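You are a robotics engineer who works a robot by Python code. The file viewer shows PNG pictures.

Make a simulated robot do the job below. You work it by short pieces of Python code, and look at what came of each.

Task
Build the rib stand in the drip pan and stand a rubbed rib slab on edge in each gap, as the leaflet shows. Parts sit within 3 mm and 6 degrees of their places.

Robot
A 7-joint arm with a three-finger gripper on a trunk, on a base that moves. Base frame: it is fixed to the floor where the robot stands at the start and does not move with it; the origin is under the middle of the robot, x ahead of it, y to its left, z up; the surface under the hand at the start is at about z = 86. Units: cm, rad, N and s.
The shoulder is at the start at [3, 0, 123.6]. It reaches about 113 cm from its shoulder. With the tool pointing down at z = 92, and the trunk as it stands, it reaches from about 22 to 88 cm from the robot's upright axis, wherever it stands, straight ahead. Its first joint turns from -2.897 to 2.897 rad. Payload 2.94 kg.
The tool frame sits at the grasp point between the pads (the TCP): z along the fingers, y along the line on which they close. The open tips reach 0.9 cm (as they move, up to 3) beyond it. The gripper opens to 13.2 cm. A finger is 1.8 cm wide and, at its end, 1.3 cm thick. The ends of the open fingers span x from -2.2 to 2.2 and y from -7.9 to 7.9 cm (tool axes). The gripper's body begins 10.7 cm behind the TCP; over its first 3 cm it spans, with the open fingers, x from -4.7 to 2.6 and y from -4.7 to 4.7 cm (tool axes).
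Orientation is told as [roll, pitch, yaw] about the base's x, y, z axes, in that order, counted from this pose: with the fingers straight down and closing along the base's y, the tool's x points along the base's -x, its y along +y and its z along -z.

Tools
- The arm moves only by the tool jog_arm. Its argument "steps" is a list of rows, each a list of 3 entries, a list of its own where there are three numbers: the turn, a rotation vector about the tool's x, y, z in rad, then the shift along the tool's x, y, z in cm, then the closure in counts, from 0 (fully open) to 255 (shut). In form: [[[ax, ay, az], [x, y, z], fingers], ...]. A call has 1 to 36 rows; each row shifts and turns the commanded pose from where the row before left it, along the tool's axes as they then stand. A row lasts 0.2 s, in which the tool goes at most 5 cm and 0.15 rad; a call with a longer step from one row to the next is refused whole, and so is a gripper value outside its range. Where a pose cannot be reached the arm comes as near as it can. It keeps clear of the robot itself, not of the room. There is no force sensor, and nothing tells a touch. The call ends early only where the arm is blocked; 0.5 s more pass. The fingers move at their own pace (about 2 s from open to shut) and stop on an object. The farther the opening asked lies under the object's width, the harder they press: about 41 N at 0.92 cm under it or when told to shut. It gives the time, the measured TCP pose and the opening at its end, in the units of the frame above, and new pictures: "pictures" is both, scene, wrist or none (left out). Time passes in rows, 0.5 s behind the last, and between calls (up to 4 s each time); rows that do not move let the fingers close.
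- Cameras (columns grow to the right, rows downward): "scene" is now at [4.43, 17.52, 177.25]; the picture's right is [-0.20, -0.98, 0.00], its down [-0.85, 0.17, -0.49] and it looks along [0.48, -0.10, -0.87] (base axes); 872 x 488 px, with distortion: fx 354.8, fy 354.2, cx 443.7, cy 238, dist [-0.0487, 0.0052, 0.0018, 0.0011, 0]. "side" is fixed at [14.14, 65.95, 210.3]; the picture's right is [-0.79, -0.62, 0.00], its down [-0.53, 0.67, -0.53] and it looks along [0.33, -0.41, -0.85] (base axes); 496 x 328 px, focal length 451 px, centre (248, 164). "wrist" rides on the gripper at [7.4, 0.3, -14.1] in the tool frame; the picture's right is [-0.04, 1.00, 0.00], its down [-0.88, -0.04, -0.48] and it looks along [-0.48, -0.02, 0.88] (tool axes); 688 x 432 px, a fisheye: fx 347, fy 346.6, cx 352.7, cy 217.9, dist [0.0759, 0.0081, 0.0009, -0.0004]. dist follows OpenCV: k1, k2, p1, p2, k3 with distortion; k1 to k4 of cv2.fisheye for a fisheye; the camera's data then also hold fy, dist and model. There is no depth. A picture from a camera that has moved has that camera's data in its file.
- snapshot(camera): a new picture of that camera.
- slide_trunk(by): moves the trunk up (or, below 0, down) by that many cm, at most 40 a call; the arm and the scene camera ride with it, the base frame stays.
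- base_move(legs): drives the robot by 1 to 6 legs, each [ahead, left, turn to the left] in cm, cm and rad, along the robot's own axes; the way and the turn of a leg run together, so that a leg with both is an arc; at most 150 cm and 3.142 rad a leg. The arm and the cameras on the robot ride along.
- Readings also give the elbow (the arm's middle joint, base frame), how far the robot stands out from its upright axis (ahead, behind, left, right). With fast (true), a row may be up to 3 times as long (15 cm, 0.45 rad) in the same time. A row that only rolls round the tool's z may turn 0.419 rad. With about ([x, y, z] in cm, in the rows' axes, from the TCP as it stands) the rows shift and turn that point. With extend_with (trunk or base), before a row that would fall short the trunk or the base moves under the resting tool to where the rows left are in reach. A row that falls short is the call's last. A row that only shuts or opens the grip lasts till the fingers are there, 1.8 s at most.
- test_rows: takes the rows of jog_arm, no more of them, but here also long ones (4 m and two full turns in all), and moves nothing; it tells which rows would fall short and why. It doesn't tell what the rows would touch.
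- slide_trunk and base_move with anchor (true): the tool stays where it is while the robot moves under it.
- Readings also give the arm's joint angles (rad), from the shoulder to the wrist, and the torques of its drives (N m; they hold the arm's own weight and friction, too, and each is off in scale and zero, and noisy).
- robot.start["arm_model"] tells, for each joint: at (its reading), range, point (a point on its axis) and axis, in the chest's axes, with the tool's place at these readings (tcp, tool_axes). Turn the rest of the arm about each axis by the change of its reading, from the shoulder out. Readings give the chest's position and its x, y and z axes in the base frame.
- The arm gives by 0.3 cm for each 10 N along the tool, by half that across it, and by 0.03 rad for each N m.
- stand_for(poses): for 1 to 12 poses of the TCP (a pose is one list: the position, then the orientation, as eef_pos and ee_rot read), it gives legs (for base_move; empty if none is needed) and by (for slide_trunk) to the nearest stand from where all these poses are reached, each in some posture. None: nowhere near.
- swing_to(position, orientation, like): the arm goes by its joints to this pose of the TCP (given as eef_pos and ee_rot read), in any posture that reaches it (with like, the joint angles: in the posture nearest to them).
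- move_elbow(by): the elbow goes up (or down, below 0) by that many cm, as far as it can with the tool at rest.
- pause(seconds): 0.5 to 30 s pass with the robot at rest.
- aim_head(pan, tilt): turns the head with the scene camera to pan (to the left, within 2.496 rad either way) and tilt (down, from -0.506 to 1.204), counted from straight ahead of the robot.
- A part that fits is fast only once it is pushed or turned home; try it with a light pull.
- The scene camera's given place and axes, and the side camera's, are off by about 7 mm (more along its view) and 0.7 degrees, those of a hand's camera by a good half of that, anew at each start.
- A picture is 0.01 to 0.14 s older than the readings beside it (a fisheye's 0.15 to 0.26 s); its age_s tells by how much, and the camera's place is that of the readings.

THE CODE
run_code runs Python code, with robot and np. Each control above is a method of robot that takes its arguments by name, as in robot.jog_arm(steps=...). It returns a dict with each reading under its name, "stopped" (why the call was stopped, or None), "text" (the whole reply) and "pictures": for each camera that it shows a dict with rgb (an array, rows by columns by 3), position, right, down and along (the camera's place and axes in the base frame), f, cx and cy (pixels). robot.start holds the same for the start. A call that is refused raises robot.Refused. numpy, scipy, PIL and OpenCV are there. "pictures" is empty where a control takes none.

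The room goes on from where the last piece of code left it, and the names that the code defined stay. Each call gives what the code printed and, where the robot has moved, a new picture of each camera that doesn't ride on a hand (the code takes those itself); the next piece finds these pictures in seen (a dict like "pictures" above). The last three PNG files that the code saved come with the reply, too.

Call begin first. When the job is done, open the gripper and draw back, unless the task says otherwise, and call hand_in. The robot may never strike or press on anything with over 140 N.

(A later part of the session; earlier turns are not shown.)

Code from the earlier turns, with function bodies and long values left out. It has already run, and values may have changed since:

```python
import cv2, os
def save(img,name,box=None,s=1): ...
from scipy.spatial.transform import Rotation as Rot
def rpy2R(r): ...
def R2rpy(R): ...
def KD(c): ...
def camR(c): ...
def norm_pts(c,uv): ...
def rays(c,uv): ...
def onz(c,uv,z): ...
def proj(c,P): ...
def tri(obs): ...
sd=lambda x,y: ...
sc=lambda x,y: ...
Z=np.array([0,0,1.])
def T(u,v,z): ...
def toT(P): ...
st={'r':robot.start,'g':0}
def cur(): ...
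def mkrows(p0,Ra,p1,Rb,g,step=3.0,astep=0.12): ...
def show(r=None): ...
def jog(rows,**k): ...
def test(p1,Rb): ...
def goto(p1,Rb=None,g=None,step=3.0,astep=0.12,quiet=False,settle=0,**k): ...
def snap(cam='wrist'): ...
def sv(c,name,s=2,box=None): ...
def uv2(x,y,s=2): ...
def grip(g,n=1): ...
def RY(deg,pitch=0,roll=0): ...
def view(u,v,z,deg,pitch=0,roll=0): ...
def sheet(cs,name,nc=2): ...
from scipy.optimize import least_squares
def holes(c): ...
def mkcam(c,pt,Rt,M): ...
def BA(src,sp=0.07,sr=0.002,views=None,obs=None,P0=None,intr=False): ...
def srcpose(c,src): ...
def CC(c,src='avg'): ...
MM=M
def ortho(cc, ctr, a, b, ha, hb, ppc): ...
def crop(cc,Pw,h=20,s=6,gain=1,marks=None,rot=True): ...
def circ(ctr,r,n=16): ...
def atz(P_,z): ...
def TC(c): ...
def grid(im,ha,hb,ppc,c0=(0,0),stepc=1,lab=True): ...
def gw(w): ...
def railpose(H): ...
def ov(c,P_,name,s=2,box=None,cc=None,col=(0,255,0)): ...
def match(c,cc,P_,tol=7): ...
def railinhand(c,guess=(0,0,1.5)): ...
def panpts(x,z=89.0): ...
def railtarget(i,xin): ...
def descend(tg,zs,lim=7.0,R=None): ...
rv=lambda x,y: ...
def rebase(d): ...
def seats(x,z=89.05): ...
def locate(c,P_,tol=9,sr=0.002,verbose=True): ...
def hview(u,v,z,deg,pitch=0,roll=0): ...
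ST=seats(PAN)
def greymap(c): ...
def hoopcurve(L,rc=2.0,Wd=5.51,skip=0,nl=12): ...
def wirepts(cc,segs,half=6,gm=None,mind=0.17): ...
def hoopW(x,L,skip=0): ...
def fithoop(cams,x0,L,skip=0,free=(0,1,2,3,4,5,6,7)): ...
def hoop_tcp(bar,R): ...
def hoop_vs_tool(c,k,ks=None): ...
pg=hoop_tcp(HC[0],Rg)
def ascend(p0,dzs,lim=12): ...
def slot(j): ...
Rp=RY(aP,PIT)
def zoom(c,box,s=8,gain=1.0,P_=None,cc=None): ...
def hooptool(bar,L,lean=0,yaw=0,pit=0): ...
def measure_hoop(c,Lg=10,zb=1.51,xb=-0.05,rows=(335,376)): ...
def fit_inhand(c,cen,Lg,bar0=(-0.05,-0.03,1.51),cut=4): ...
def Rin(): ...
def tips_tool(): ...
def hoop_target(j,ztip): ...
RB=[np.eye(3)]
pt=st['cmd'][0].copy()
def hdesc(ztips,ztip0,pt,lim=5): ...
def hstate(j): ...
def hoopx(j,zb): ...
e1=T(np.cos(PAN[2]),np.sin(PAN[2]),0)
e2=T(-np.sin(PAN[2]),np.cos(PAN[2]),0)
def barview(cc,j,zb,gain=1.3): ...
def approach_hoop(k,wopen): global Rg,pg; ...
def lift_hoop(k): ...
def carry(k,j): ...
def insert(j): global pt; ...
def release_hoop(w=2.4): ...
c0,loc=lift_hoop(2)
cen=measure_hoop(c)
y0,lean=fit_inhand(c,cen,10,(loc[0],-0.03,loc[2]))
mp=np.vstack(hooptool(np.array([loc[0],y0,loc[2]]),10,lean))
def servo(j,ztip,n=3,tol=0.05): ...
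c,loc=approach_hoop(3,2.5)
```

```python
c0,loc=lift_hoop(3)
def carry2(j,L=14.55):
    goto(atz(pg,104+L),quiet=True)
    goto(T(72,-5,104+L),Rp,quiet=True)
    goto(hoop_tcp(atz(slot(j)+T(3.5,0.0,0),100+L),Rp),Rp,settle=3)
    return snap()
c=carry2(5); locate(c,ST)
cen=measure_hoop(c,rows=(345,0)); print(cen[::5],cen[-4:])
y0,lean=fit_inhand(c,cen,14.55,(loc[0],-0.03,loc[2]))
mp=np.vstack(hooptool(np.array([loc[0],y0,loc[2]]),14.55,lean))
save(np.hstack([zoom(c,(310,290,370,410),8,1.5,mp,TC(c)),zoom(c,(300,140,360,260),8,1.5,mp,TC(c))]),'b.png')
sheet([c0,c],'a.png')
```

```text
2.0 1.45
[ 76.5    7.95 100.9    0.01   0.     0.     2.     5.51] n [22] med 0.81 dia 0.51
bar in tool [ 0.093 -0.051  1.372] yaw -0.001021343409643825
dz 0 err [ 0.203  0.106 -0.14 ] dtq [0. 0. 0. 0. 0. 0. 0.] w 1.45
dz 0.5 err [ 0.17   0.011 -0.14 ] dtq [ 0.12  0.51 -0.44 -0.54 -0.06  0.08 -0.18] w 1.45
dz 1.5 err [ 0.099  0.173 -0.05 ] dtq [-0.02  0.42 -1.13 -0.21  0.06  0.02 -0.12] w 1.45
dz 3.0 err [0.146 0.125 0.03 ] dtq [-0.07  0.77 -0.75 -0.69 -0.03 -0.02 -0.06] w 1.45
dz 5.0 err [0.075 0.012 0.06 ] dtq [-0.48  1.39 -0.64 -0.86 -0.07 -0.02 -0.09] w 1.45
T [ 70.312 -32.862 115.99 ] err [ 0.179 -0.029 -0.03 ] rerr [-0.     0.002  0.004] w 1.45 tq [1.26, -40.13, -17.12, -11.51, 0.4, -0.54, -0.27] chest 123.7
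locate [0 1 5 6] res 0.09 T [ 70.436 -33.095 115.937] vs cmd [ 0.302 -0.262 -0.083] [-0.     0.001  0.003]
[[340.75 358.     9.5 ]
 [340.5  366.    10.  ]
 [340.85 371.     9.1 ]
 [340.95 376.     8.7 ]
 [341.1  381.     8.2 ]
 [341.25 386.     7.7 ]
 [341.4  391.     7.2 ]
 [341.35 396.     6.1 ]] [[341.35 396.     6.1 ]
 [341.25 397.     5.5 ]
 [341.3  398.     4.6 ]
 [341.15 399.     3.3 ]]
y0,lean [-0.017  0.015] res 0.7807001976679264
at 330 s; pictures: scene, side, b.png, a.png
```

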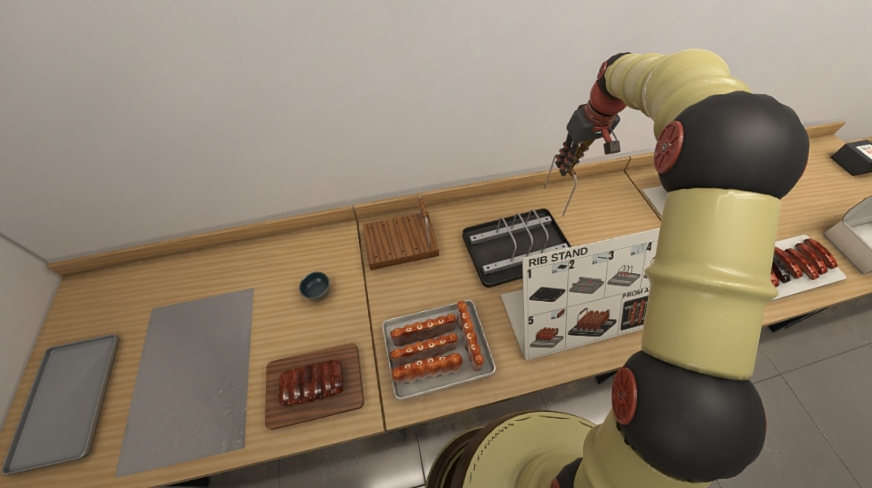

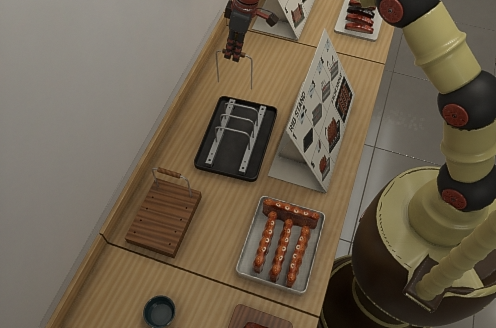

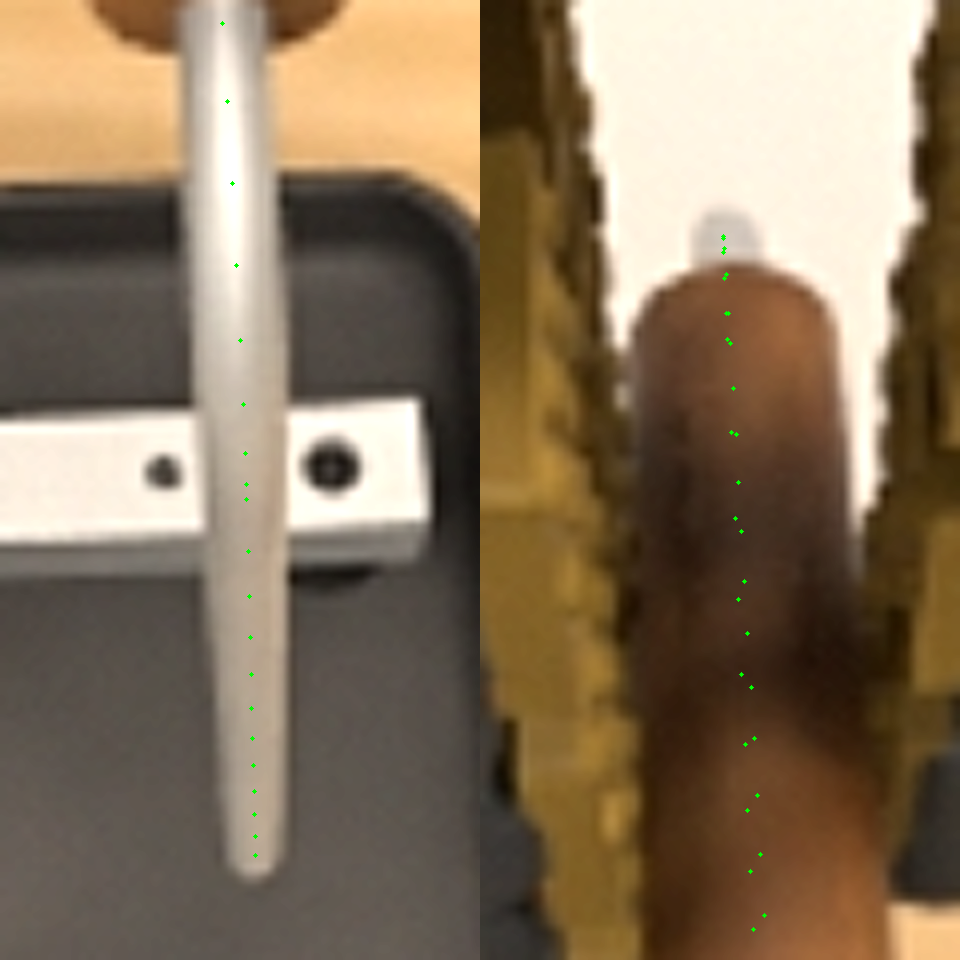

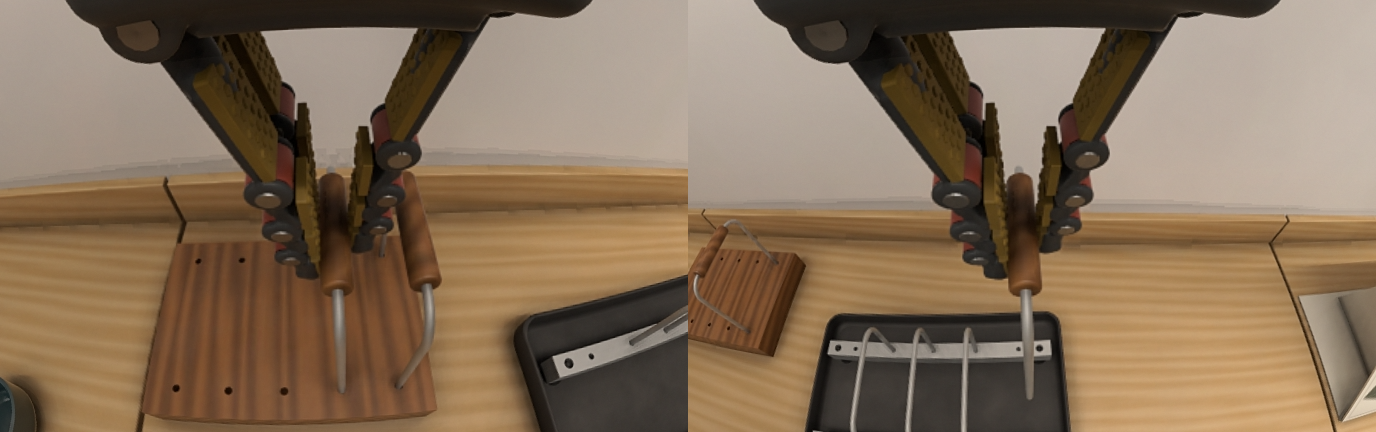

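```python
IH=dict(bar=np.array([loc[0]+0.09,y0-0.012,loc[2]]),lean=lean,yaw=0.002,pit=0.0,L=14.55)
def insert(j):
    global pt
    pt,R=hoop_target(j,92); goto(pt+(st['cmd'][0][2]-pt[2])*Z,RB[0]@R,quiet=True); goto(pt,quiet=True,step=2)
    c,p1,R1=servo(j,89.7,n=4)
    a=zoom(c,(315,360,365,420),10,1.3,np.vstack([circ(ST[7+j],0.3),p1+tips_tool()@R1.T]),mkcam(c,p1,R1,MM))
    pt=st['cmd'][0].copy()
    zt=hdesc([89.5,89.2,88.95,88.7,88.45,88.1,87.8,87.5,87.2,86.95,86.7,86.5],89.7,pt,lim=6)
    c,p1,R1=hstate(j)
    save(np.hstack([a,zoom(c,(315,360,365,420),10,1.3)]),'b.png'); sv(c,'a.png')
    return zt
zt=insert(5)
```

```text
locate [0 1 7 8] res 0.22 T [ 66.973 -32.877 105.609] vs cmd [ 0.137 -0.065 -0.022] [ 0.001 -0.    -0.   ]
  tips err [ 0.138 -0.057 -0.022  0.138 -0.055 -0.023] rot [ 0.001 -0.    -0.   ]
locate [12] res 0.01 T [ 66.602 -32.845 105.572] vs cmd [-0.235 -0.034 -0.06 ] [0.001 0.    0.001]
  tips err [-0.237 -0.018 -0.06  -0.236 -0.025 -0.059] rot [0.001 0.    0.001]
locate [ 3 12] res 0.03 T [ 66.752 -32.869 105.616] vs cmd [-0.084 -0.058 -0.016] [ 0.    -0.    -0.006]
  tips err [-0.075 -0.084 -0.013 -0.079 -0.023 -0.019] rot [ 0.    -0.    -0.006]
locate [ 3 12] res 0.03 T [ 66.751 -32.869 105.623] vs cmd [-0.086 -0.057 -0.008] [ 0.    -0.    -0.009]
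  tips err [-0.077 -0.082 -0.006 -0.081 -0.023 -0.011] rot [ 0.    -0.    -0.005]
ztip 89.5 err [0.339 0.3   0.018] dtq [0. 0. 0. 0. 0. 0. 0.] w 1.45
ztip 89.2 err [0.307 0.269 0.098] dtq [-0.53  1.14 -1.05  0.87 -0.13  0.07 -0.09] w 1.45
ztip 88.95 err [0.353 0.189 0.168] dtq [-0.45  1.83 -0.77  0.15 -0.16  0.12 -0.03] w 1.45
ztip 88.7 err [0.357 0.199 0.408] dtq [ 0.39  6.8   0.96  2.08 -0.19  0.03 -0.17] w 1.45
contact
locate [0 1 7 8] res 0.12 T [ 67.189 -32.769 105.042] vs cmd [0.353 0.042 0.411] [ 0.001  0.002 -0.002]
tips rel holes [0.316 0.06  0.048 0.317 0.043 0.073] bar z 103.66032990181391
at 341 s; pictures: scene, side, b.png, a.png
```

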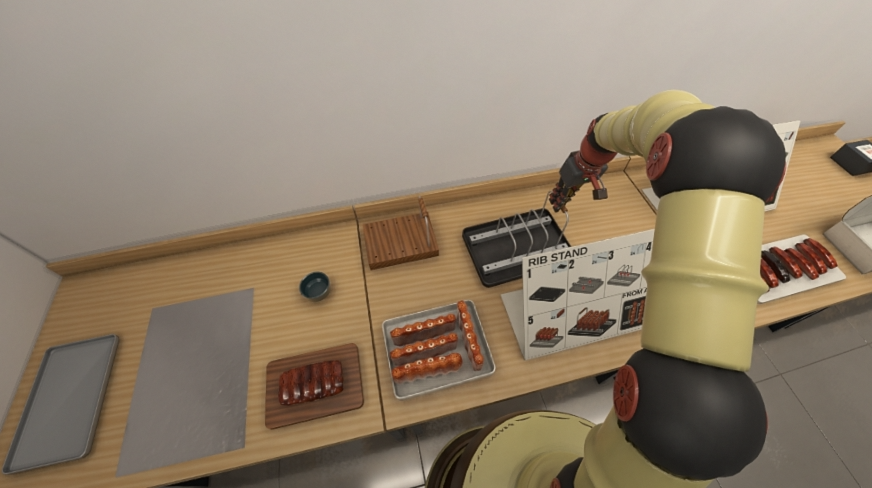

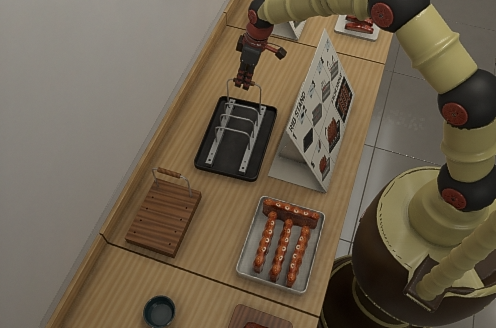

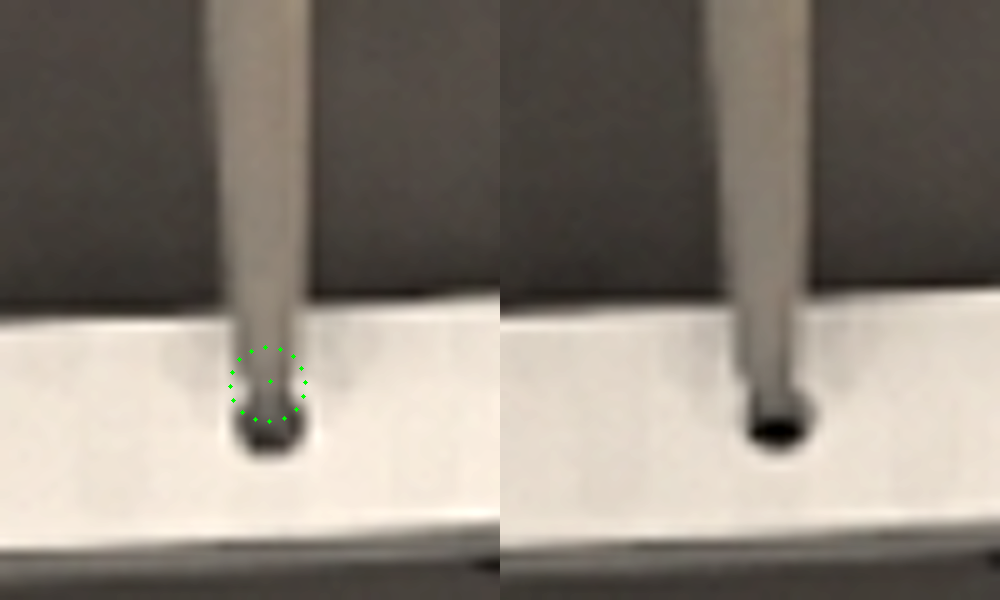

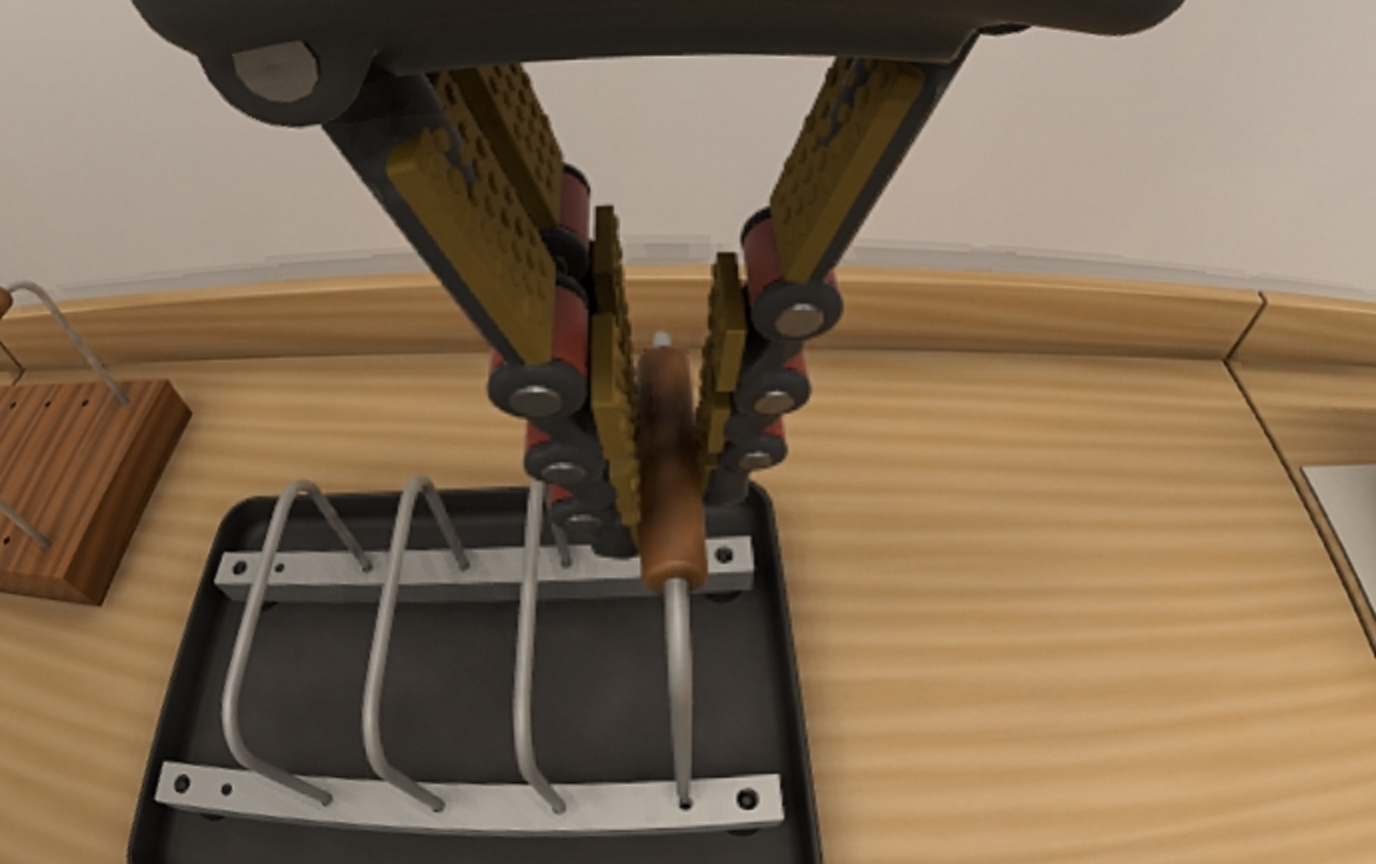

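```python
goto(pt,step=0.5,settle=3)
FREE=[0,1,6,7,8,13]
def match2(c,cc,P_,idx,tol=7):
    g=c['rgb'].astype(np.float32).mean(2); out=[]
    for j in idx:
        rad=0.42 if j in(0,6,7,13) else 0.3
        ppc=40; hw=1.0
        # best offset of a dark disc on a light ring, in the plane of the rail tops
        im=ortho(dict(cc,rgb=g),P_[j],-e2,e1,1.3,1.3,ppc)
        yy,xx=np.mgrid[-28:29,-28:29]/ppc; rr=np.hypot(xx,yy)
        tm=np.clip((rr-rad)/0.12+0.5,0,1).astype(np.float32); mask=(rr<rad+0.25).astype(np.float32)
        sc_=cv2.matchTemplate(im,tm,cv2.TM_CCOEFF_NORMED,mask=mask); sc_=np.nan_to_num(sc_,nan=-1,posinf=-1)
        k=np.unravel_index(sc_.argmax(),sc_.shape); n0=(sc_.shape[0]-1)/2
        if sc_.max()<0.8 or min(k)==0 or max(k)==sc_.shape[0]-1: continue
        out.append((j,proj(cc,P_[j]-e2*(k[1]-n0)/ppc-e1*(k[0]-n0)/ppc)[0]))
    return out
def locate(c,P_,tol=9,sr=0.002,verbose=True):
    pt,Rt=srcpose(c,'avg'); m=match2(c,CC(c),P_,FREE)
    js=np.array([j for j,q in m]); uv=np.array([q for j,q in m])
    assert len(js)>=3,js
    f=lambda x:np.r_[((proj(mkcam(c,pt+x[:3],Rot.from_rotvec(x[3:]).as_matrix()@Rt,MM),P_[js])-uv)/0.3).ravel(),x[:3]/0.3,x[3:5]/sr,x[5]/0.01]
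    s=least_squares(f,np.zeros(6),loss='soft_l1'); e=np.linalg.norm(s.fun[:-6].reshape(-1,2),axis=1)*0.3
    p1=pt+s.x[:3]; R1=Rot.from_rotvec(s.x[3:]).as_matrix()@Rt
    if verbose: print('locate',js,'res',e.round(1),'T',toT(p1),'vs cmd',toT(p1-c['cmd'][0]),toT(Rot.from_matrix(R1@c['cmd'][1].T).as_rotvec()))
    return p1,R1
RB[0]=np.eye(3); rebase(T(0.25,0,0))
c,p1,R1=servo(5,89.7,n=4)
save(zoom(c,(315,360,385,420),10,1.3,np.vstack([circ(ST[12],0.3),circ(ST[13],0.42),p1+tips_tool()@R1.T]),mkcam(c,p1,R1,MM)),'b.png')
```

```text
T [ 67.11  -32.732 105.74 ] err [0.273 0.079 0.108] rerr [ 0.    -0.001 -0.003] w 1.45 tq [0.83, -41.46, -16.31, -10.55, 0.4, -0.53, -0.32] chest 123.68
locate [ 0  1  6  7  8 13] res [0.  0.2 0.1 0.1 0.1 0. ] T [ 66.818 -32.747 105.64 ] vs cmd [-0.019  0.065  0.009] [ 0.001 -0.     0.   ]
  tips err [-0.013  0.076  0.011 -0.013  0.072  0.007] rot [ 0.001 -0.     0.   ]
locate [ 0  1  6  7  8 13] res [0.2 0.1 0.2 0.  0.1 0.1] T [ 66.836 -32.769 105.627] vs cmd [-0.     0.042 -0.005] [ 0.001 -0.001  0.001]
  tips err [ 0.008  0.065 -0.001  0.009  0.059 -0.008] rot [ 0.001 -0.001  0.001]
locate [ 0  1  6  7  8 13] res [0.2 0.1 0.  0.1 0.2 0.1] T [ 66.814 -32.84  105.662] vs cmd [-0.023 -0.028  0.031] [ 0.    -0.001 -0.   ]
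  tips err [-0.006 -0.026  0.037 -0.006 -0.021  0.025] rot [ 0.    -0.001 -0.   ]
at 346 s; pictures: scene, side, b.png
```

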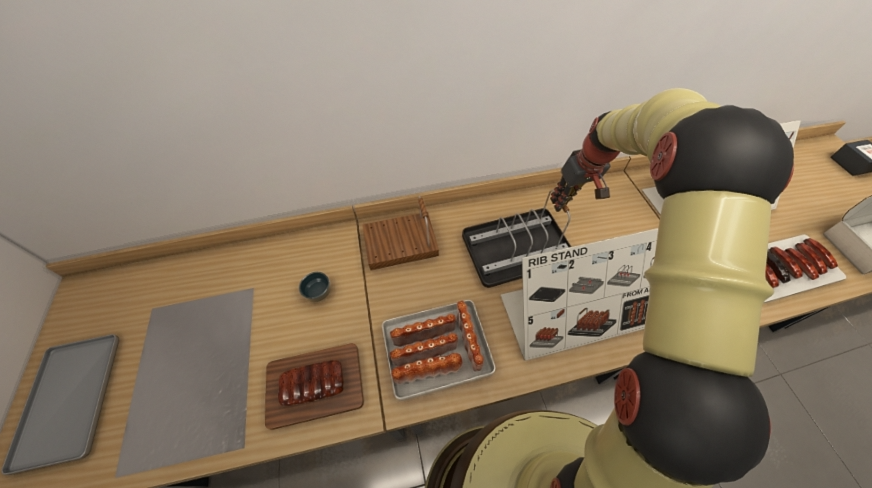

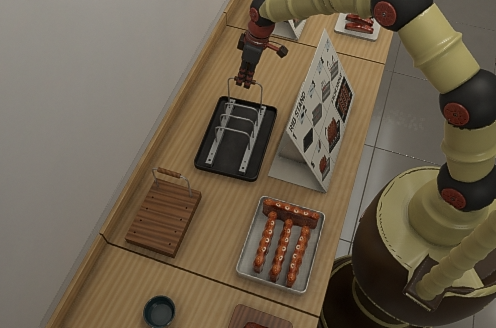

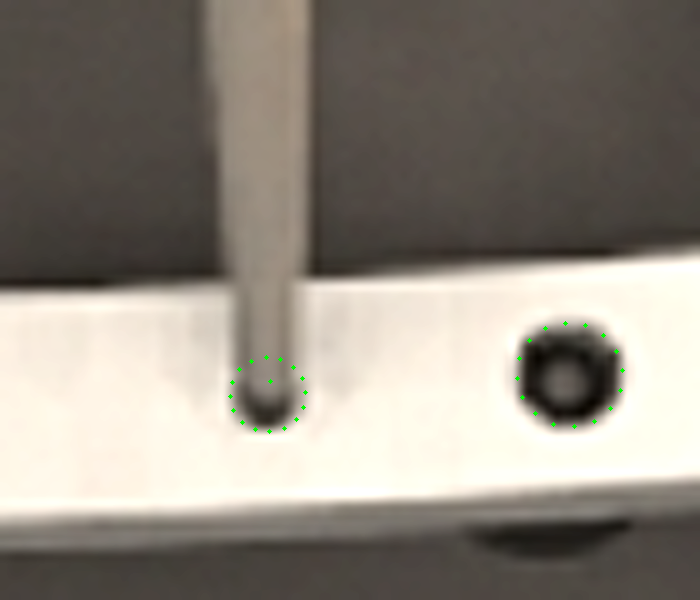

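```python
pt=st['cmd'][0].copy()
zt=hdesc([89.5,89.2,88.95,88.7,88.45,88.1,87.8,87.5,87.2,86.95,86.7,86.5],89.7,pt,lim=6)
c,p1,R1=hstate(5); sv(c,'a.png')
```

```text
ztip 89.5 err [-0.121  0.194  0.098] dtq [0. 0. 0. 0. 0. 0. 0.] w 1.45
ztip 89.2 err [-0.133  0.219  0.068] dtq [ 0.32 -1.3   0.21  0.33 -0.08 -0.11 -0.02] w 1.45
ztip 88.95 err [-0.024  0.139  0.128] dtq [-0.09 -1.96  0.39  0.3  -0.04  0.08  0.07] w 1.45
ztip 88.7 err [-0.13   0.197  0.118] dtq [ 0.82 -2.25  0.54  0.19 -0.03 -0.07 -0.03] w 1.45
ztip 88.45 err [-0.01   0.209 -0.022] dtq [ 0.06 -0.55 -0.32  0.08 -0.15  0.03  0.07] w 1.45
ztip 88.1 err [-0.087  0.077  0.038] dtq [ 0.68 -0.09  0.81  0.26 -0.09 -0.05  0.06] w 1.45
ztip 87.8 err [-0.055  0.139  0.138] dtq [ 0.12 -0.82 -0.03  0.19 -0.01 -0.01  0.02] w 1.45
ztip 87.5 err [0.017 0.041 0.048] dtq [-0.14 -1.85  0.35  0.64 -0.16  0.01  0.01] w 1.45
ztip 87.2 err [-0.094  0.058  0.188] dtq [ 1.18  2.02  1.17  0.38 -0.27 -0.03  0.01] w 1.45
ztip 86.95 err [-0.094  0.058  0.438] dtq [ 0.13  5.53  3.21  1.88 -0.18 -0.22  0.05] w 1.45
ztip 86.7 err [-0.103  0.061  0.688] dtq [ 0.49  8.94  4.42  2.83 -0.37 -0.01  0.06] w 1.45
contact
locate [ 0  1  6  7  8 13] res [0.1 0.1 0.2 0.1 0.  0.1] T [ 66.823 -32.879 103.298] vs cmd [-0.013 -0.067  0.666] [ 0.001 -0.    -0.   ]
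tips rel holes [-0.012 -0.05  -1.683 -0.012 -0.047 -1.685] bar z 101.9163695624735
at 352 s; pictures: scene, side, a.png
```

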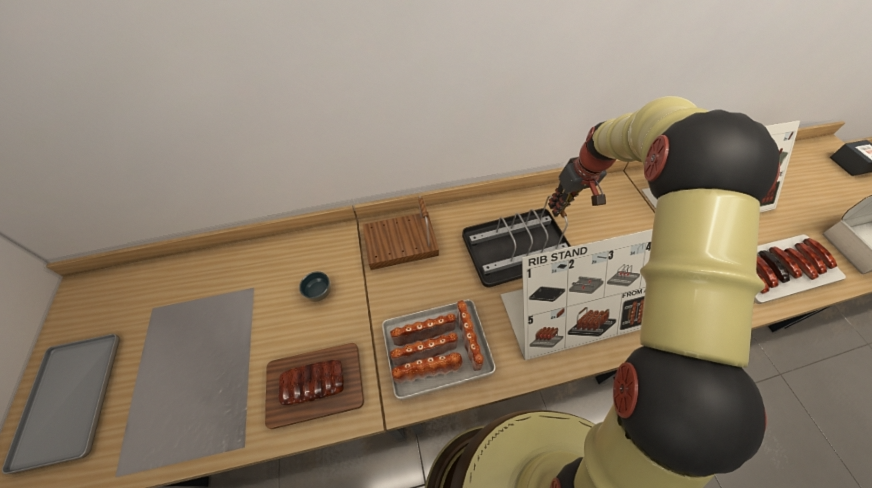

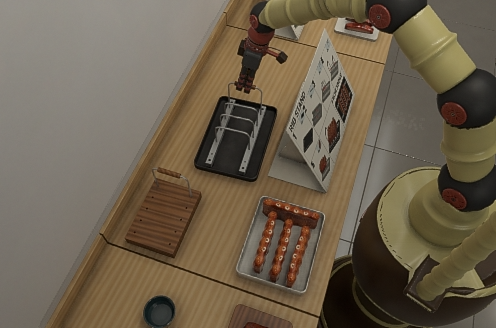

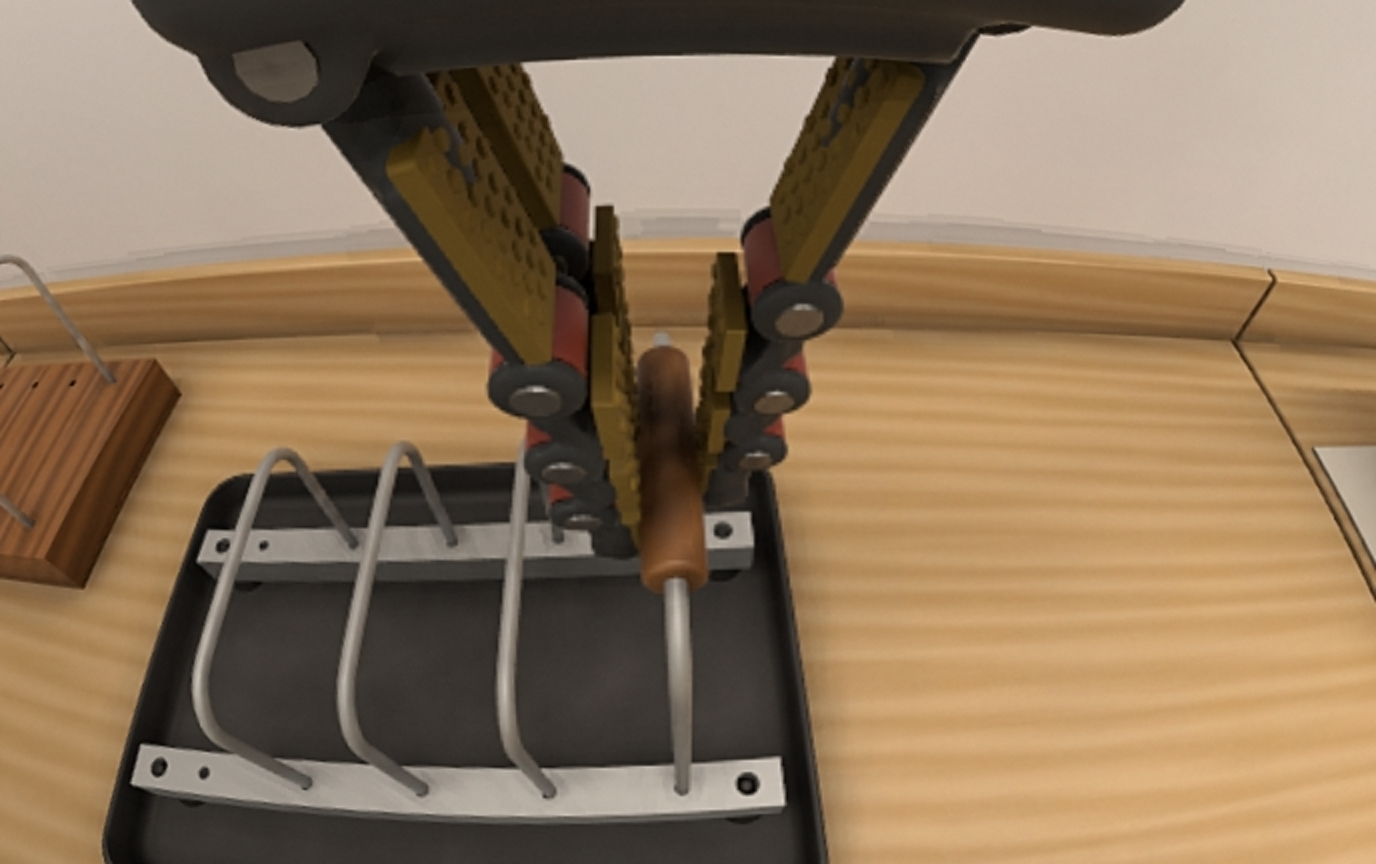

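```python
release_hoop(3.6)
c,loc=approach_hoop(4,2.6)
c0,loc=lift_hoop(4)
c=carry2(1)
cen=measure_hoop(c,rows=(360,0)); print(cen[::5],cen[-4:])
y0,lean=fit_inhand(c,cen,14.55,(loc[0],-0.03,loc[2]))
mp=np.vstack(hooptool(np.array([loc[0],y0,loc[2]]),14.55,lean))
save(np.hstack([zoom(c,(310,290,370,410),8,1.5,mp,TC(c)),zoom(c,(300,140,360,260),8,1.5,mp,TC(c))]),'b.png')
sheet([c0,c],'a.png')
```

```text
T [ 66.743 -32.722 103.31 ] err [-0.094  0.089  0.928] rerr [-0.003 -0.    -0.001] w 1.45 tq [0.47, -28.28, -11.33, -6.63, 0.34, -0.54, -0.23] chest 123.68
T [ 66.78  -32.767 103.33 ] err [-0.056  0.045  0.148] rerr [0.003 0.002 0.002] w 1.45 tq [1.2, -39.23, -15.77, -9.51, 0.4, -0.85, -0.3] chest 123.59
T [ 76.354   4.158 109.88 ] err [ 0.122  0.21  -0.12 ] rerr [0.004 0.003 0.001] w 2.61 tq [1.07, -41.19, -16.73, -11.02, 0.34, -0.68, -0.38] chest 123.65
T [ 76.264   4.02  106.08 ] err [0.032 0.072 0.21 ] rerr [ 0.001  0.001 -0.001] w 2.61 tq [0.82, -42.84, -16.55, -10.06, 0.26, -0.7, -0.23] chest 123.65
[ 76.53    3.907 100.9     0.011   0.      0.      2.      5.51 ] n [26] med 0.75 dia 0.53
bar in tool [ 0.731 -0.09   5.015] yaw 0.005374481141813665
T [ 76.08    3.978 102.52 ] err [-0.152  0.029  0.15 ] rerr [ 0.001 -0.001 -0.001] w 2.61 tq [1.61, -41.94, -16.49, -10.57, 0.21, -0.54, -0.17] chest 123.65
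[ 76.53    3.943 100.9     0.011   0.      0.      2.      5.51 ] n [22] med 0.71 dia 0.52
bar in tool [-0.08  -0.024  1.565] yaw 0.00539780092303337
2.0 1.48
[ 76.53    3.922 100.9     0.008   0.      0.      2.      5.51 ] n [22] med 0.81 dia 0.51
bar in tool [-0.035 -0.051  1.561] yaw 0.001765095097738702
dz 0 err [-0.12   0.029  0.12 ] dtq [0. 0. 0. 0. 0. 0. 0.] w 1.48
dz 0.5 err [-0.138  0.162  0.12 ] dtq [ 1.05 -0.35 -0.38 -0.39 -0.04 -0.08  0.1 ] w 1.48
dz 1.5 err [-0.211  0.166  0.04 ] dtq [ 0.31  0.62 -0.11 -0.64  0.08  0.13  0.02] w 1.48
dz 3.0 err [-0.117  0.07   0.3  ] dtq [ 0.47  0.17 -0.48 -0.23  0.07 -0.21 -0.05] w 1.48
dz 5.0 err [-0.093  0.263  0.01 ] dtq [ 0.15  1.21  0.12 -0.94  0.   -0.07  0.07] w 1.48
T [ 68.767 -13.113 116.07 ] err [-0.044  0.114  0.05 ] rerr [-0.001 -0.001 -0.   ] w 1.48 tq [1.87, -35.53, -15.71, -10.67, 0.35, -0.68, -0.29] chest 123.6
[[340.05 360.     9.7 ]
 [339.9  365.     9.  ]
 [340.2  370.     8.2 ]
 [340.35 375.     7.5 ]
 [340.4  380.     7.  ]
 [340.4  385.     6.6 ]
 [340.45 390.     6.1 ]
 [340.45 395.     4.1 ]] [[340.55 393.     5.7 ]
 [340.55 394.     5.3 ]
 [340.45 395.     4.1 ]
 [340.45 396.     3.3 ]]
y0,lean [-0.012  0.012] res 0.44845845097326453
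at 374 s; pictures: scene, side, b.png, a.png
```

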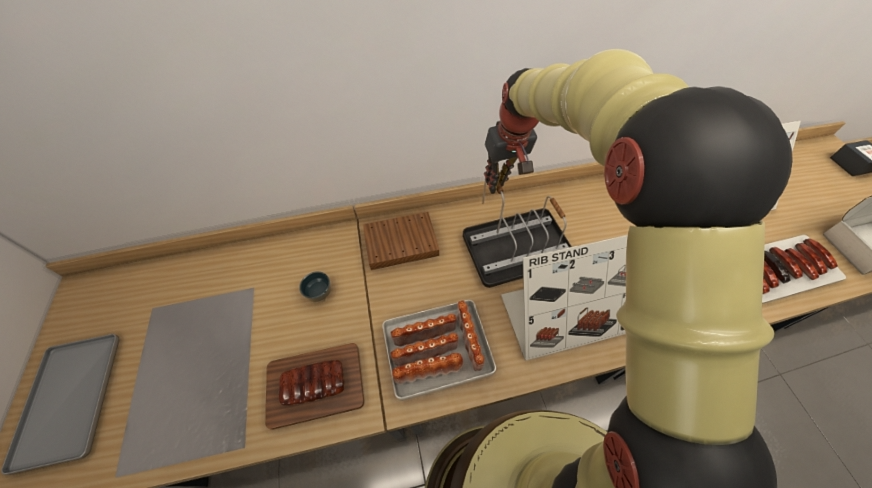

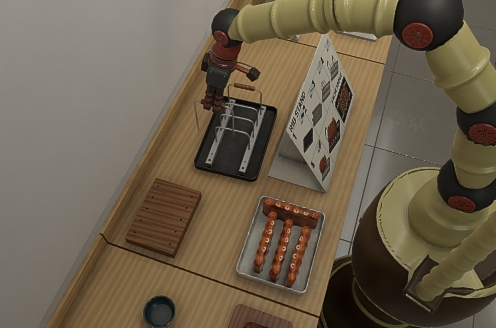

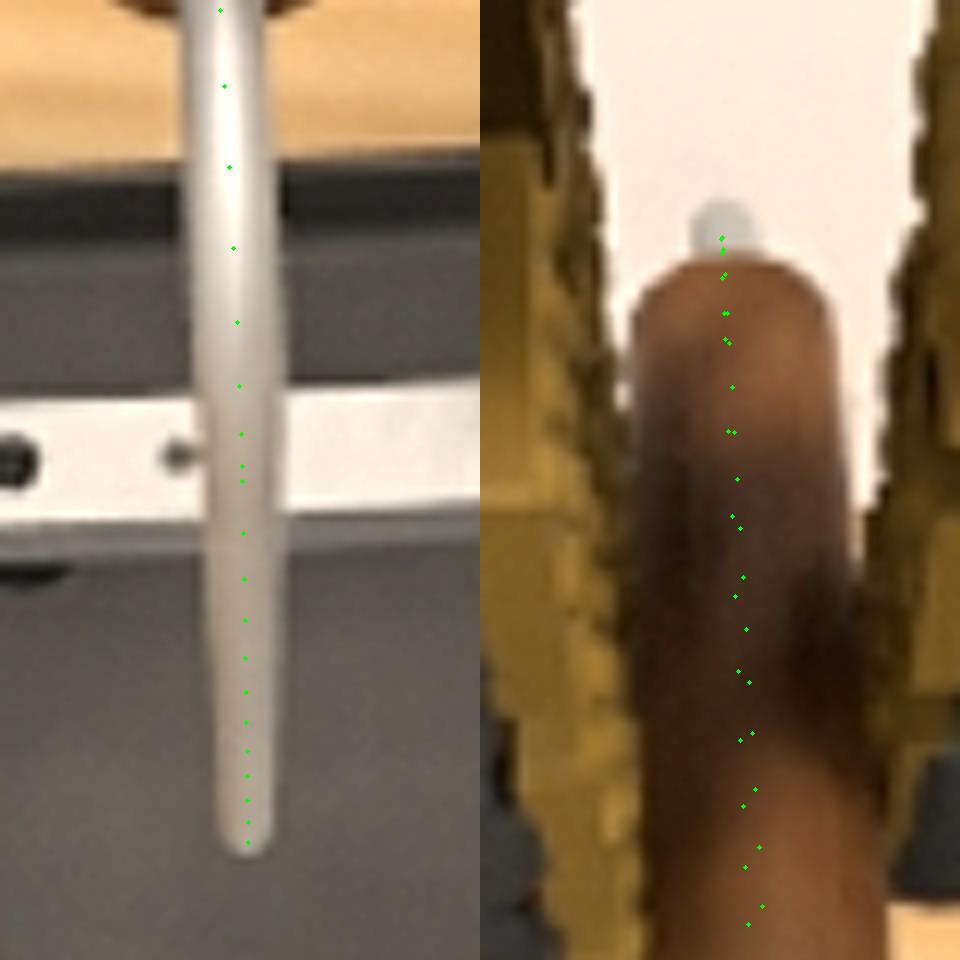

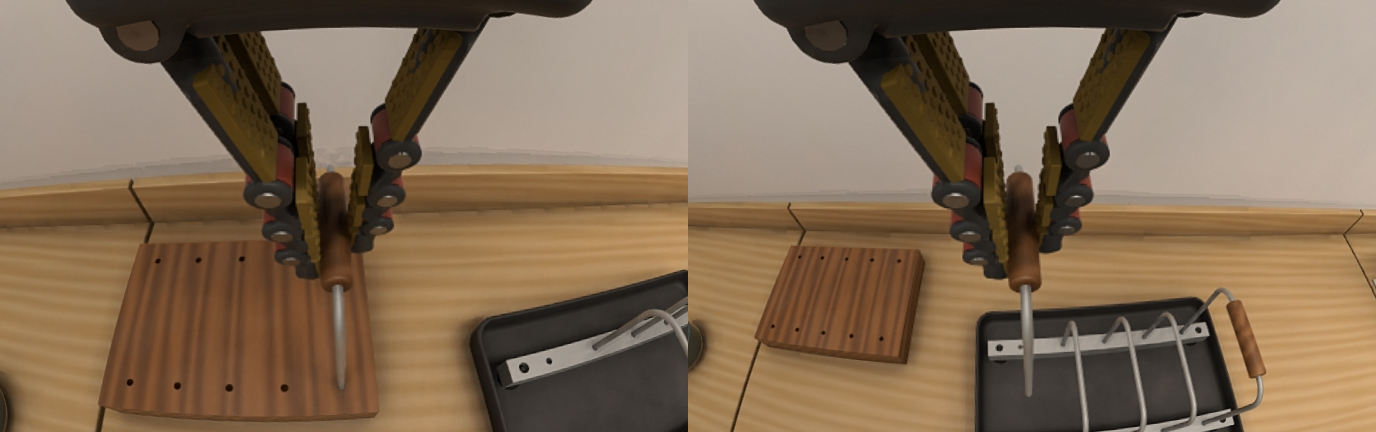

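```python
IH=dict(bar=np.array([loc[0],y0-0.012,loc[2]]),lean=lean,yaw=0.001,pit=0.0,L=14.55)
FREE=[0,6,7,13]; RB[0]=np.eye(3)
pt,R=hoop_target(1,92); goto(pt+(st['cmd'][0][2]-pt[2])*Z,R,quiet=True); goto(pt,quiet=True,step=2)
pt,R=hoop_target(1,89.7); goto(pt,step=1,settle=4); c=snap(); sv(c,'a.png'); print(match2(c,CC(c),ST,FREE))
c,p1,R1=servo(1,89.7,n=4)
save(zoom(c,(295,360,365,420),10,1.3,np.vstack([circ(ST[8],0.3),circ(ST[7],0.42),p1+tips_tool()@R1.T]),mkcam(c,p1,R1,MM)),'b.png')
```

```text
T [ 65.111 -12.89  105.93 ] err [-0.154  0.334  0.157] rerr [-0.     0.004  0.   ] w 1.48 tq [1.41, -33.33, -15.38, -9.63, 0.37, -0.6, -0.25] chest 123.62
[(6, array([144.031, 171.355])), (7, array([375.474,  35.096])), (13, array([105.757,  70.983]))]
locate [ 6  7 13] res [0.  0.  0.1] T [ 65.184 -13.155 105.776] vs cmd [-0.081  0.069  0.004] [-0.     0.002 -0.001]
  tips err [-0.111  0.059 -0.008 -0.112  0.071  0.014] rot [-0.     0.002 -0.001]
locate [ 6  7 13] res [0. 0. 0.] T [ 65.293 -13.276 105.781] vs cmd [ 0.029 -0.052  0.008] [-0.     0.003 -0.   ]
  tips err [-0.013 -0.06  -0.007 -0.013 -0.057  0.022] rot [-0.     0.003 -0.   ]
locate [ 6  7 13] res [0.1 0.  0.1] T [ 65.297 -13.28  105.774] vs cmd [ 0.032 -0.056  0.001] [-0.     0.003 -0.001]
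  tips err [-0.012 -0.066 -0.015 -0.012 -0.059  0.016] rot [-0.     0.003 -0.001]
locate [ 6  7 13] res [0. 0. 0.] T [ 65.293 -13.276 105.781] vs cmd [ 0.029 -0.052  0.008] [-0.     0.003 -0.   ]
  tips err [-0.013 -0.06  -0.007 -0.013 -0.057  0.022] rot [-0.     0.003 -0.   ]
at 383 s; pictures: scene, side, a.png, b.png
```

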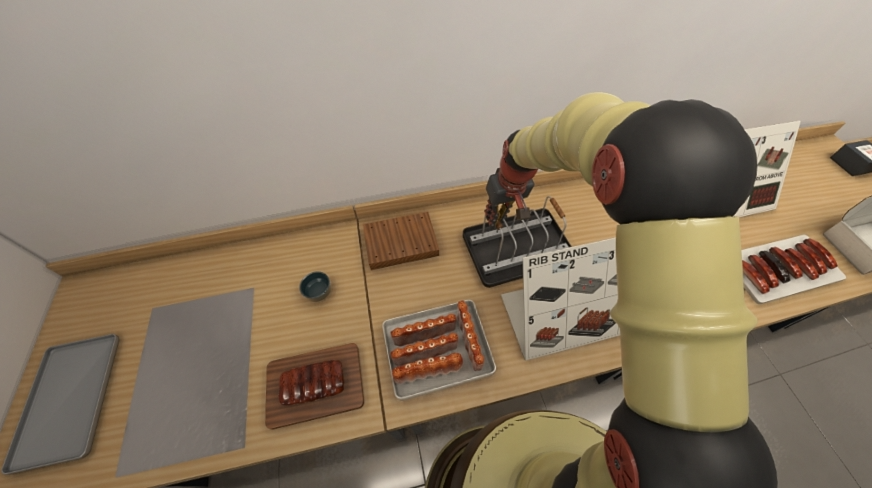

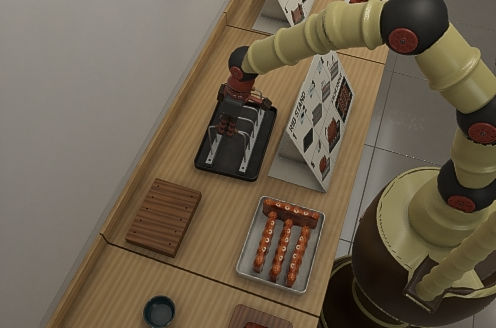

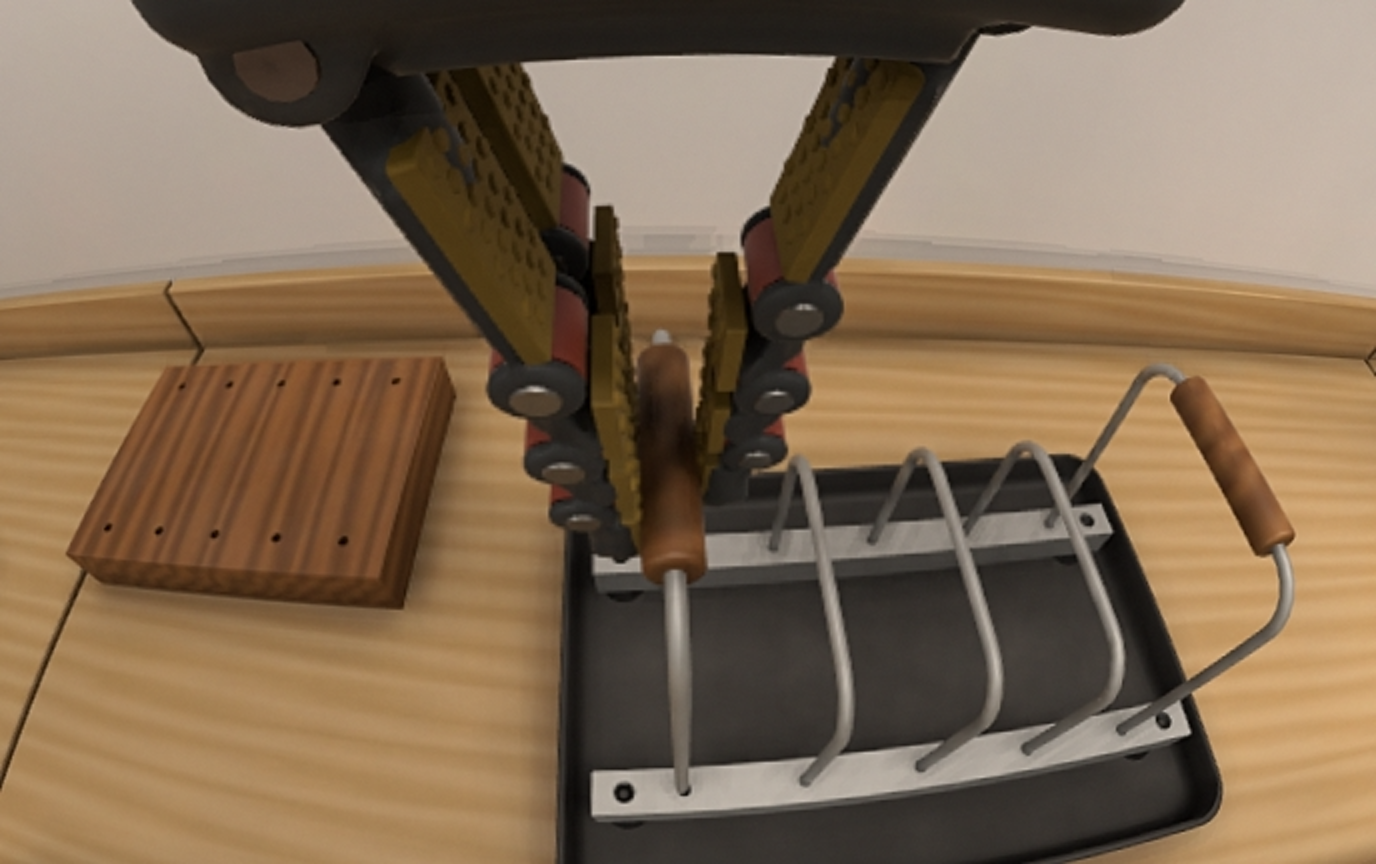

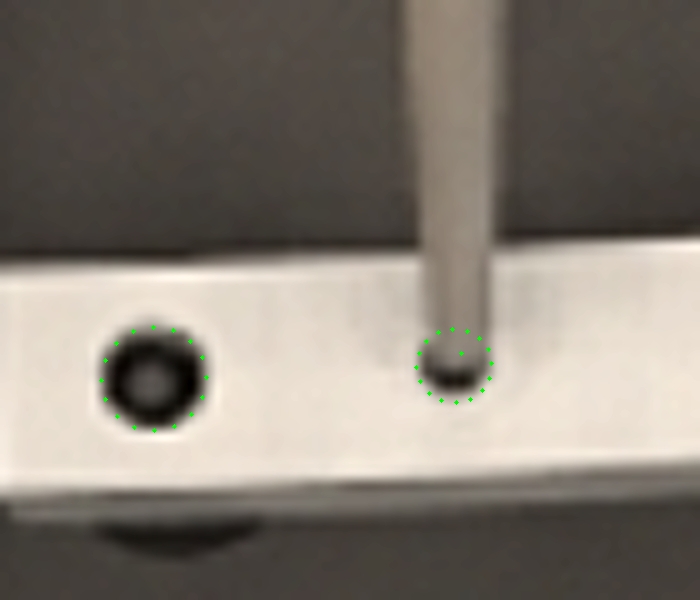

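```python
pt=st['cmd'][0].copy()
zt=hdesc([89.5,89.2,88.95,88.7,88.45,88.1,87.8,87.5,87.2,86.95,86.7,86.5],89.7,pt,lim=6)
c=snap(); sv(c,'a.png')
c,p1,R1=hstate(1)
```

```text
ztip 89.5 err [0.025 0.145 0.187] dtq [0. 0. 0. 0. 0. 0. 0.] w 1.48
ztip 89.2 err [ 0.051 -0.054  0.077] dtq [-0.43 -0.97  0.26  0.23 -0.09  0.06 -0.06] w 1.44
ztip 88.95 err [0.049 0.031 0.267] dtq [-0.41 -1.52  0.13  0.28 -0.1  -0.08 -0.04] w 1.44
ztip 88.7 err [-0.027 -0.006  0.157] dtq [-0.2  -0.35 -0.29 -0.16 -0.12 -0.03  0.08] w 1.44
ztip 88.45 err [-0.117  0.163  0.247] dtq [-0.27 -0.51 -0.38 -0.61 -0.21 -0.21 -0.1 ] w 1.44
ztip 88.1 err [-0.007  0.114  0.157] dtq [-0.04 -1.58 -0.16  0.18 -0.07 -0.27 -0.08] w 1.49
ztip 87.8 err [0.012 0.139 0.167] dtq [-0.89 -0.47 -0.32 -0.02 -0.01 -0.26 -0.05] w 1.44
ztip 87.5 err [-0.13   0.125  0.247] dtq [ 0.06 -0.36 -0.8  -0.2   0.07 -0.26 -0.13] w 1.44
ztip 87.2 err [-0.093  0.112  0.307] dtq [ 0.11  2.    0.79  0.46  0.03 -0.4   0.  ] w 1.52
ztip 86.95 err [-0.131  0.093  0.537] dtq [-0.22  4.58  1.63  0.59 -0.03 -0.33 -0.04] w 1.52
ztip 86.7 err [-0.118  0.068  0.787] dtq [ 0.29  6.42  2.89  1.85 -0.06 -0.51 -0.11] w 1.52
contact
Traceback (most recent call last):
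  File "code55", line 5, in <module>
    c,p1,R1=hstate(1)
            ~~~~~~^^^
  File "code41", line 12, in hstate
    c=snap(); p1,R1=locate(c,ST,tol=9); tp=p1+tips_tool()@R1.T
                    ~~~~~~^^^^^^^^^^^^
  File "code51", line 21, in locate
    assert len(js)>=3,js
           ^^^^^^^^^^
AssertionError: [ 7 13]
at 389 s; pictures: scene, side, a.png
```

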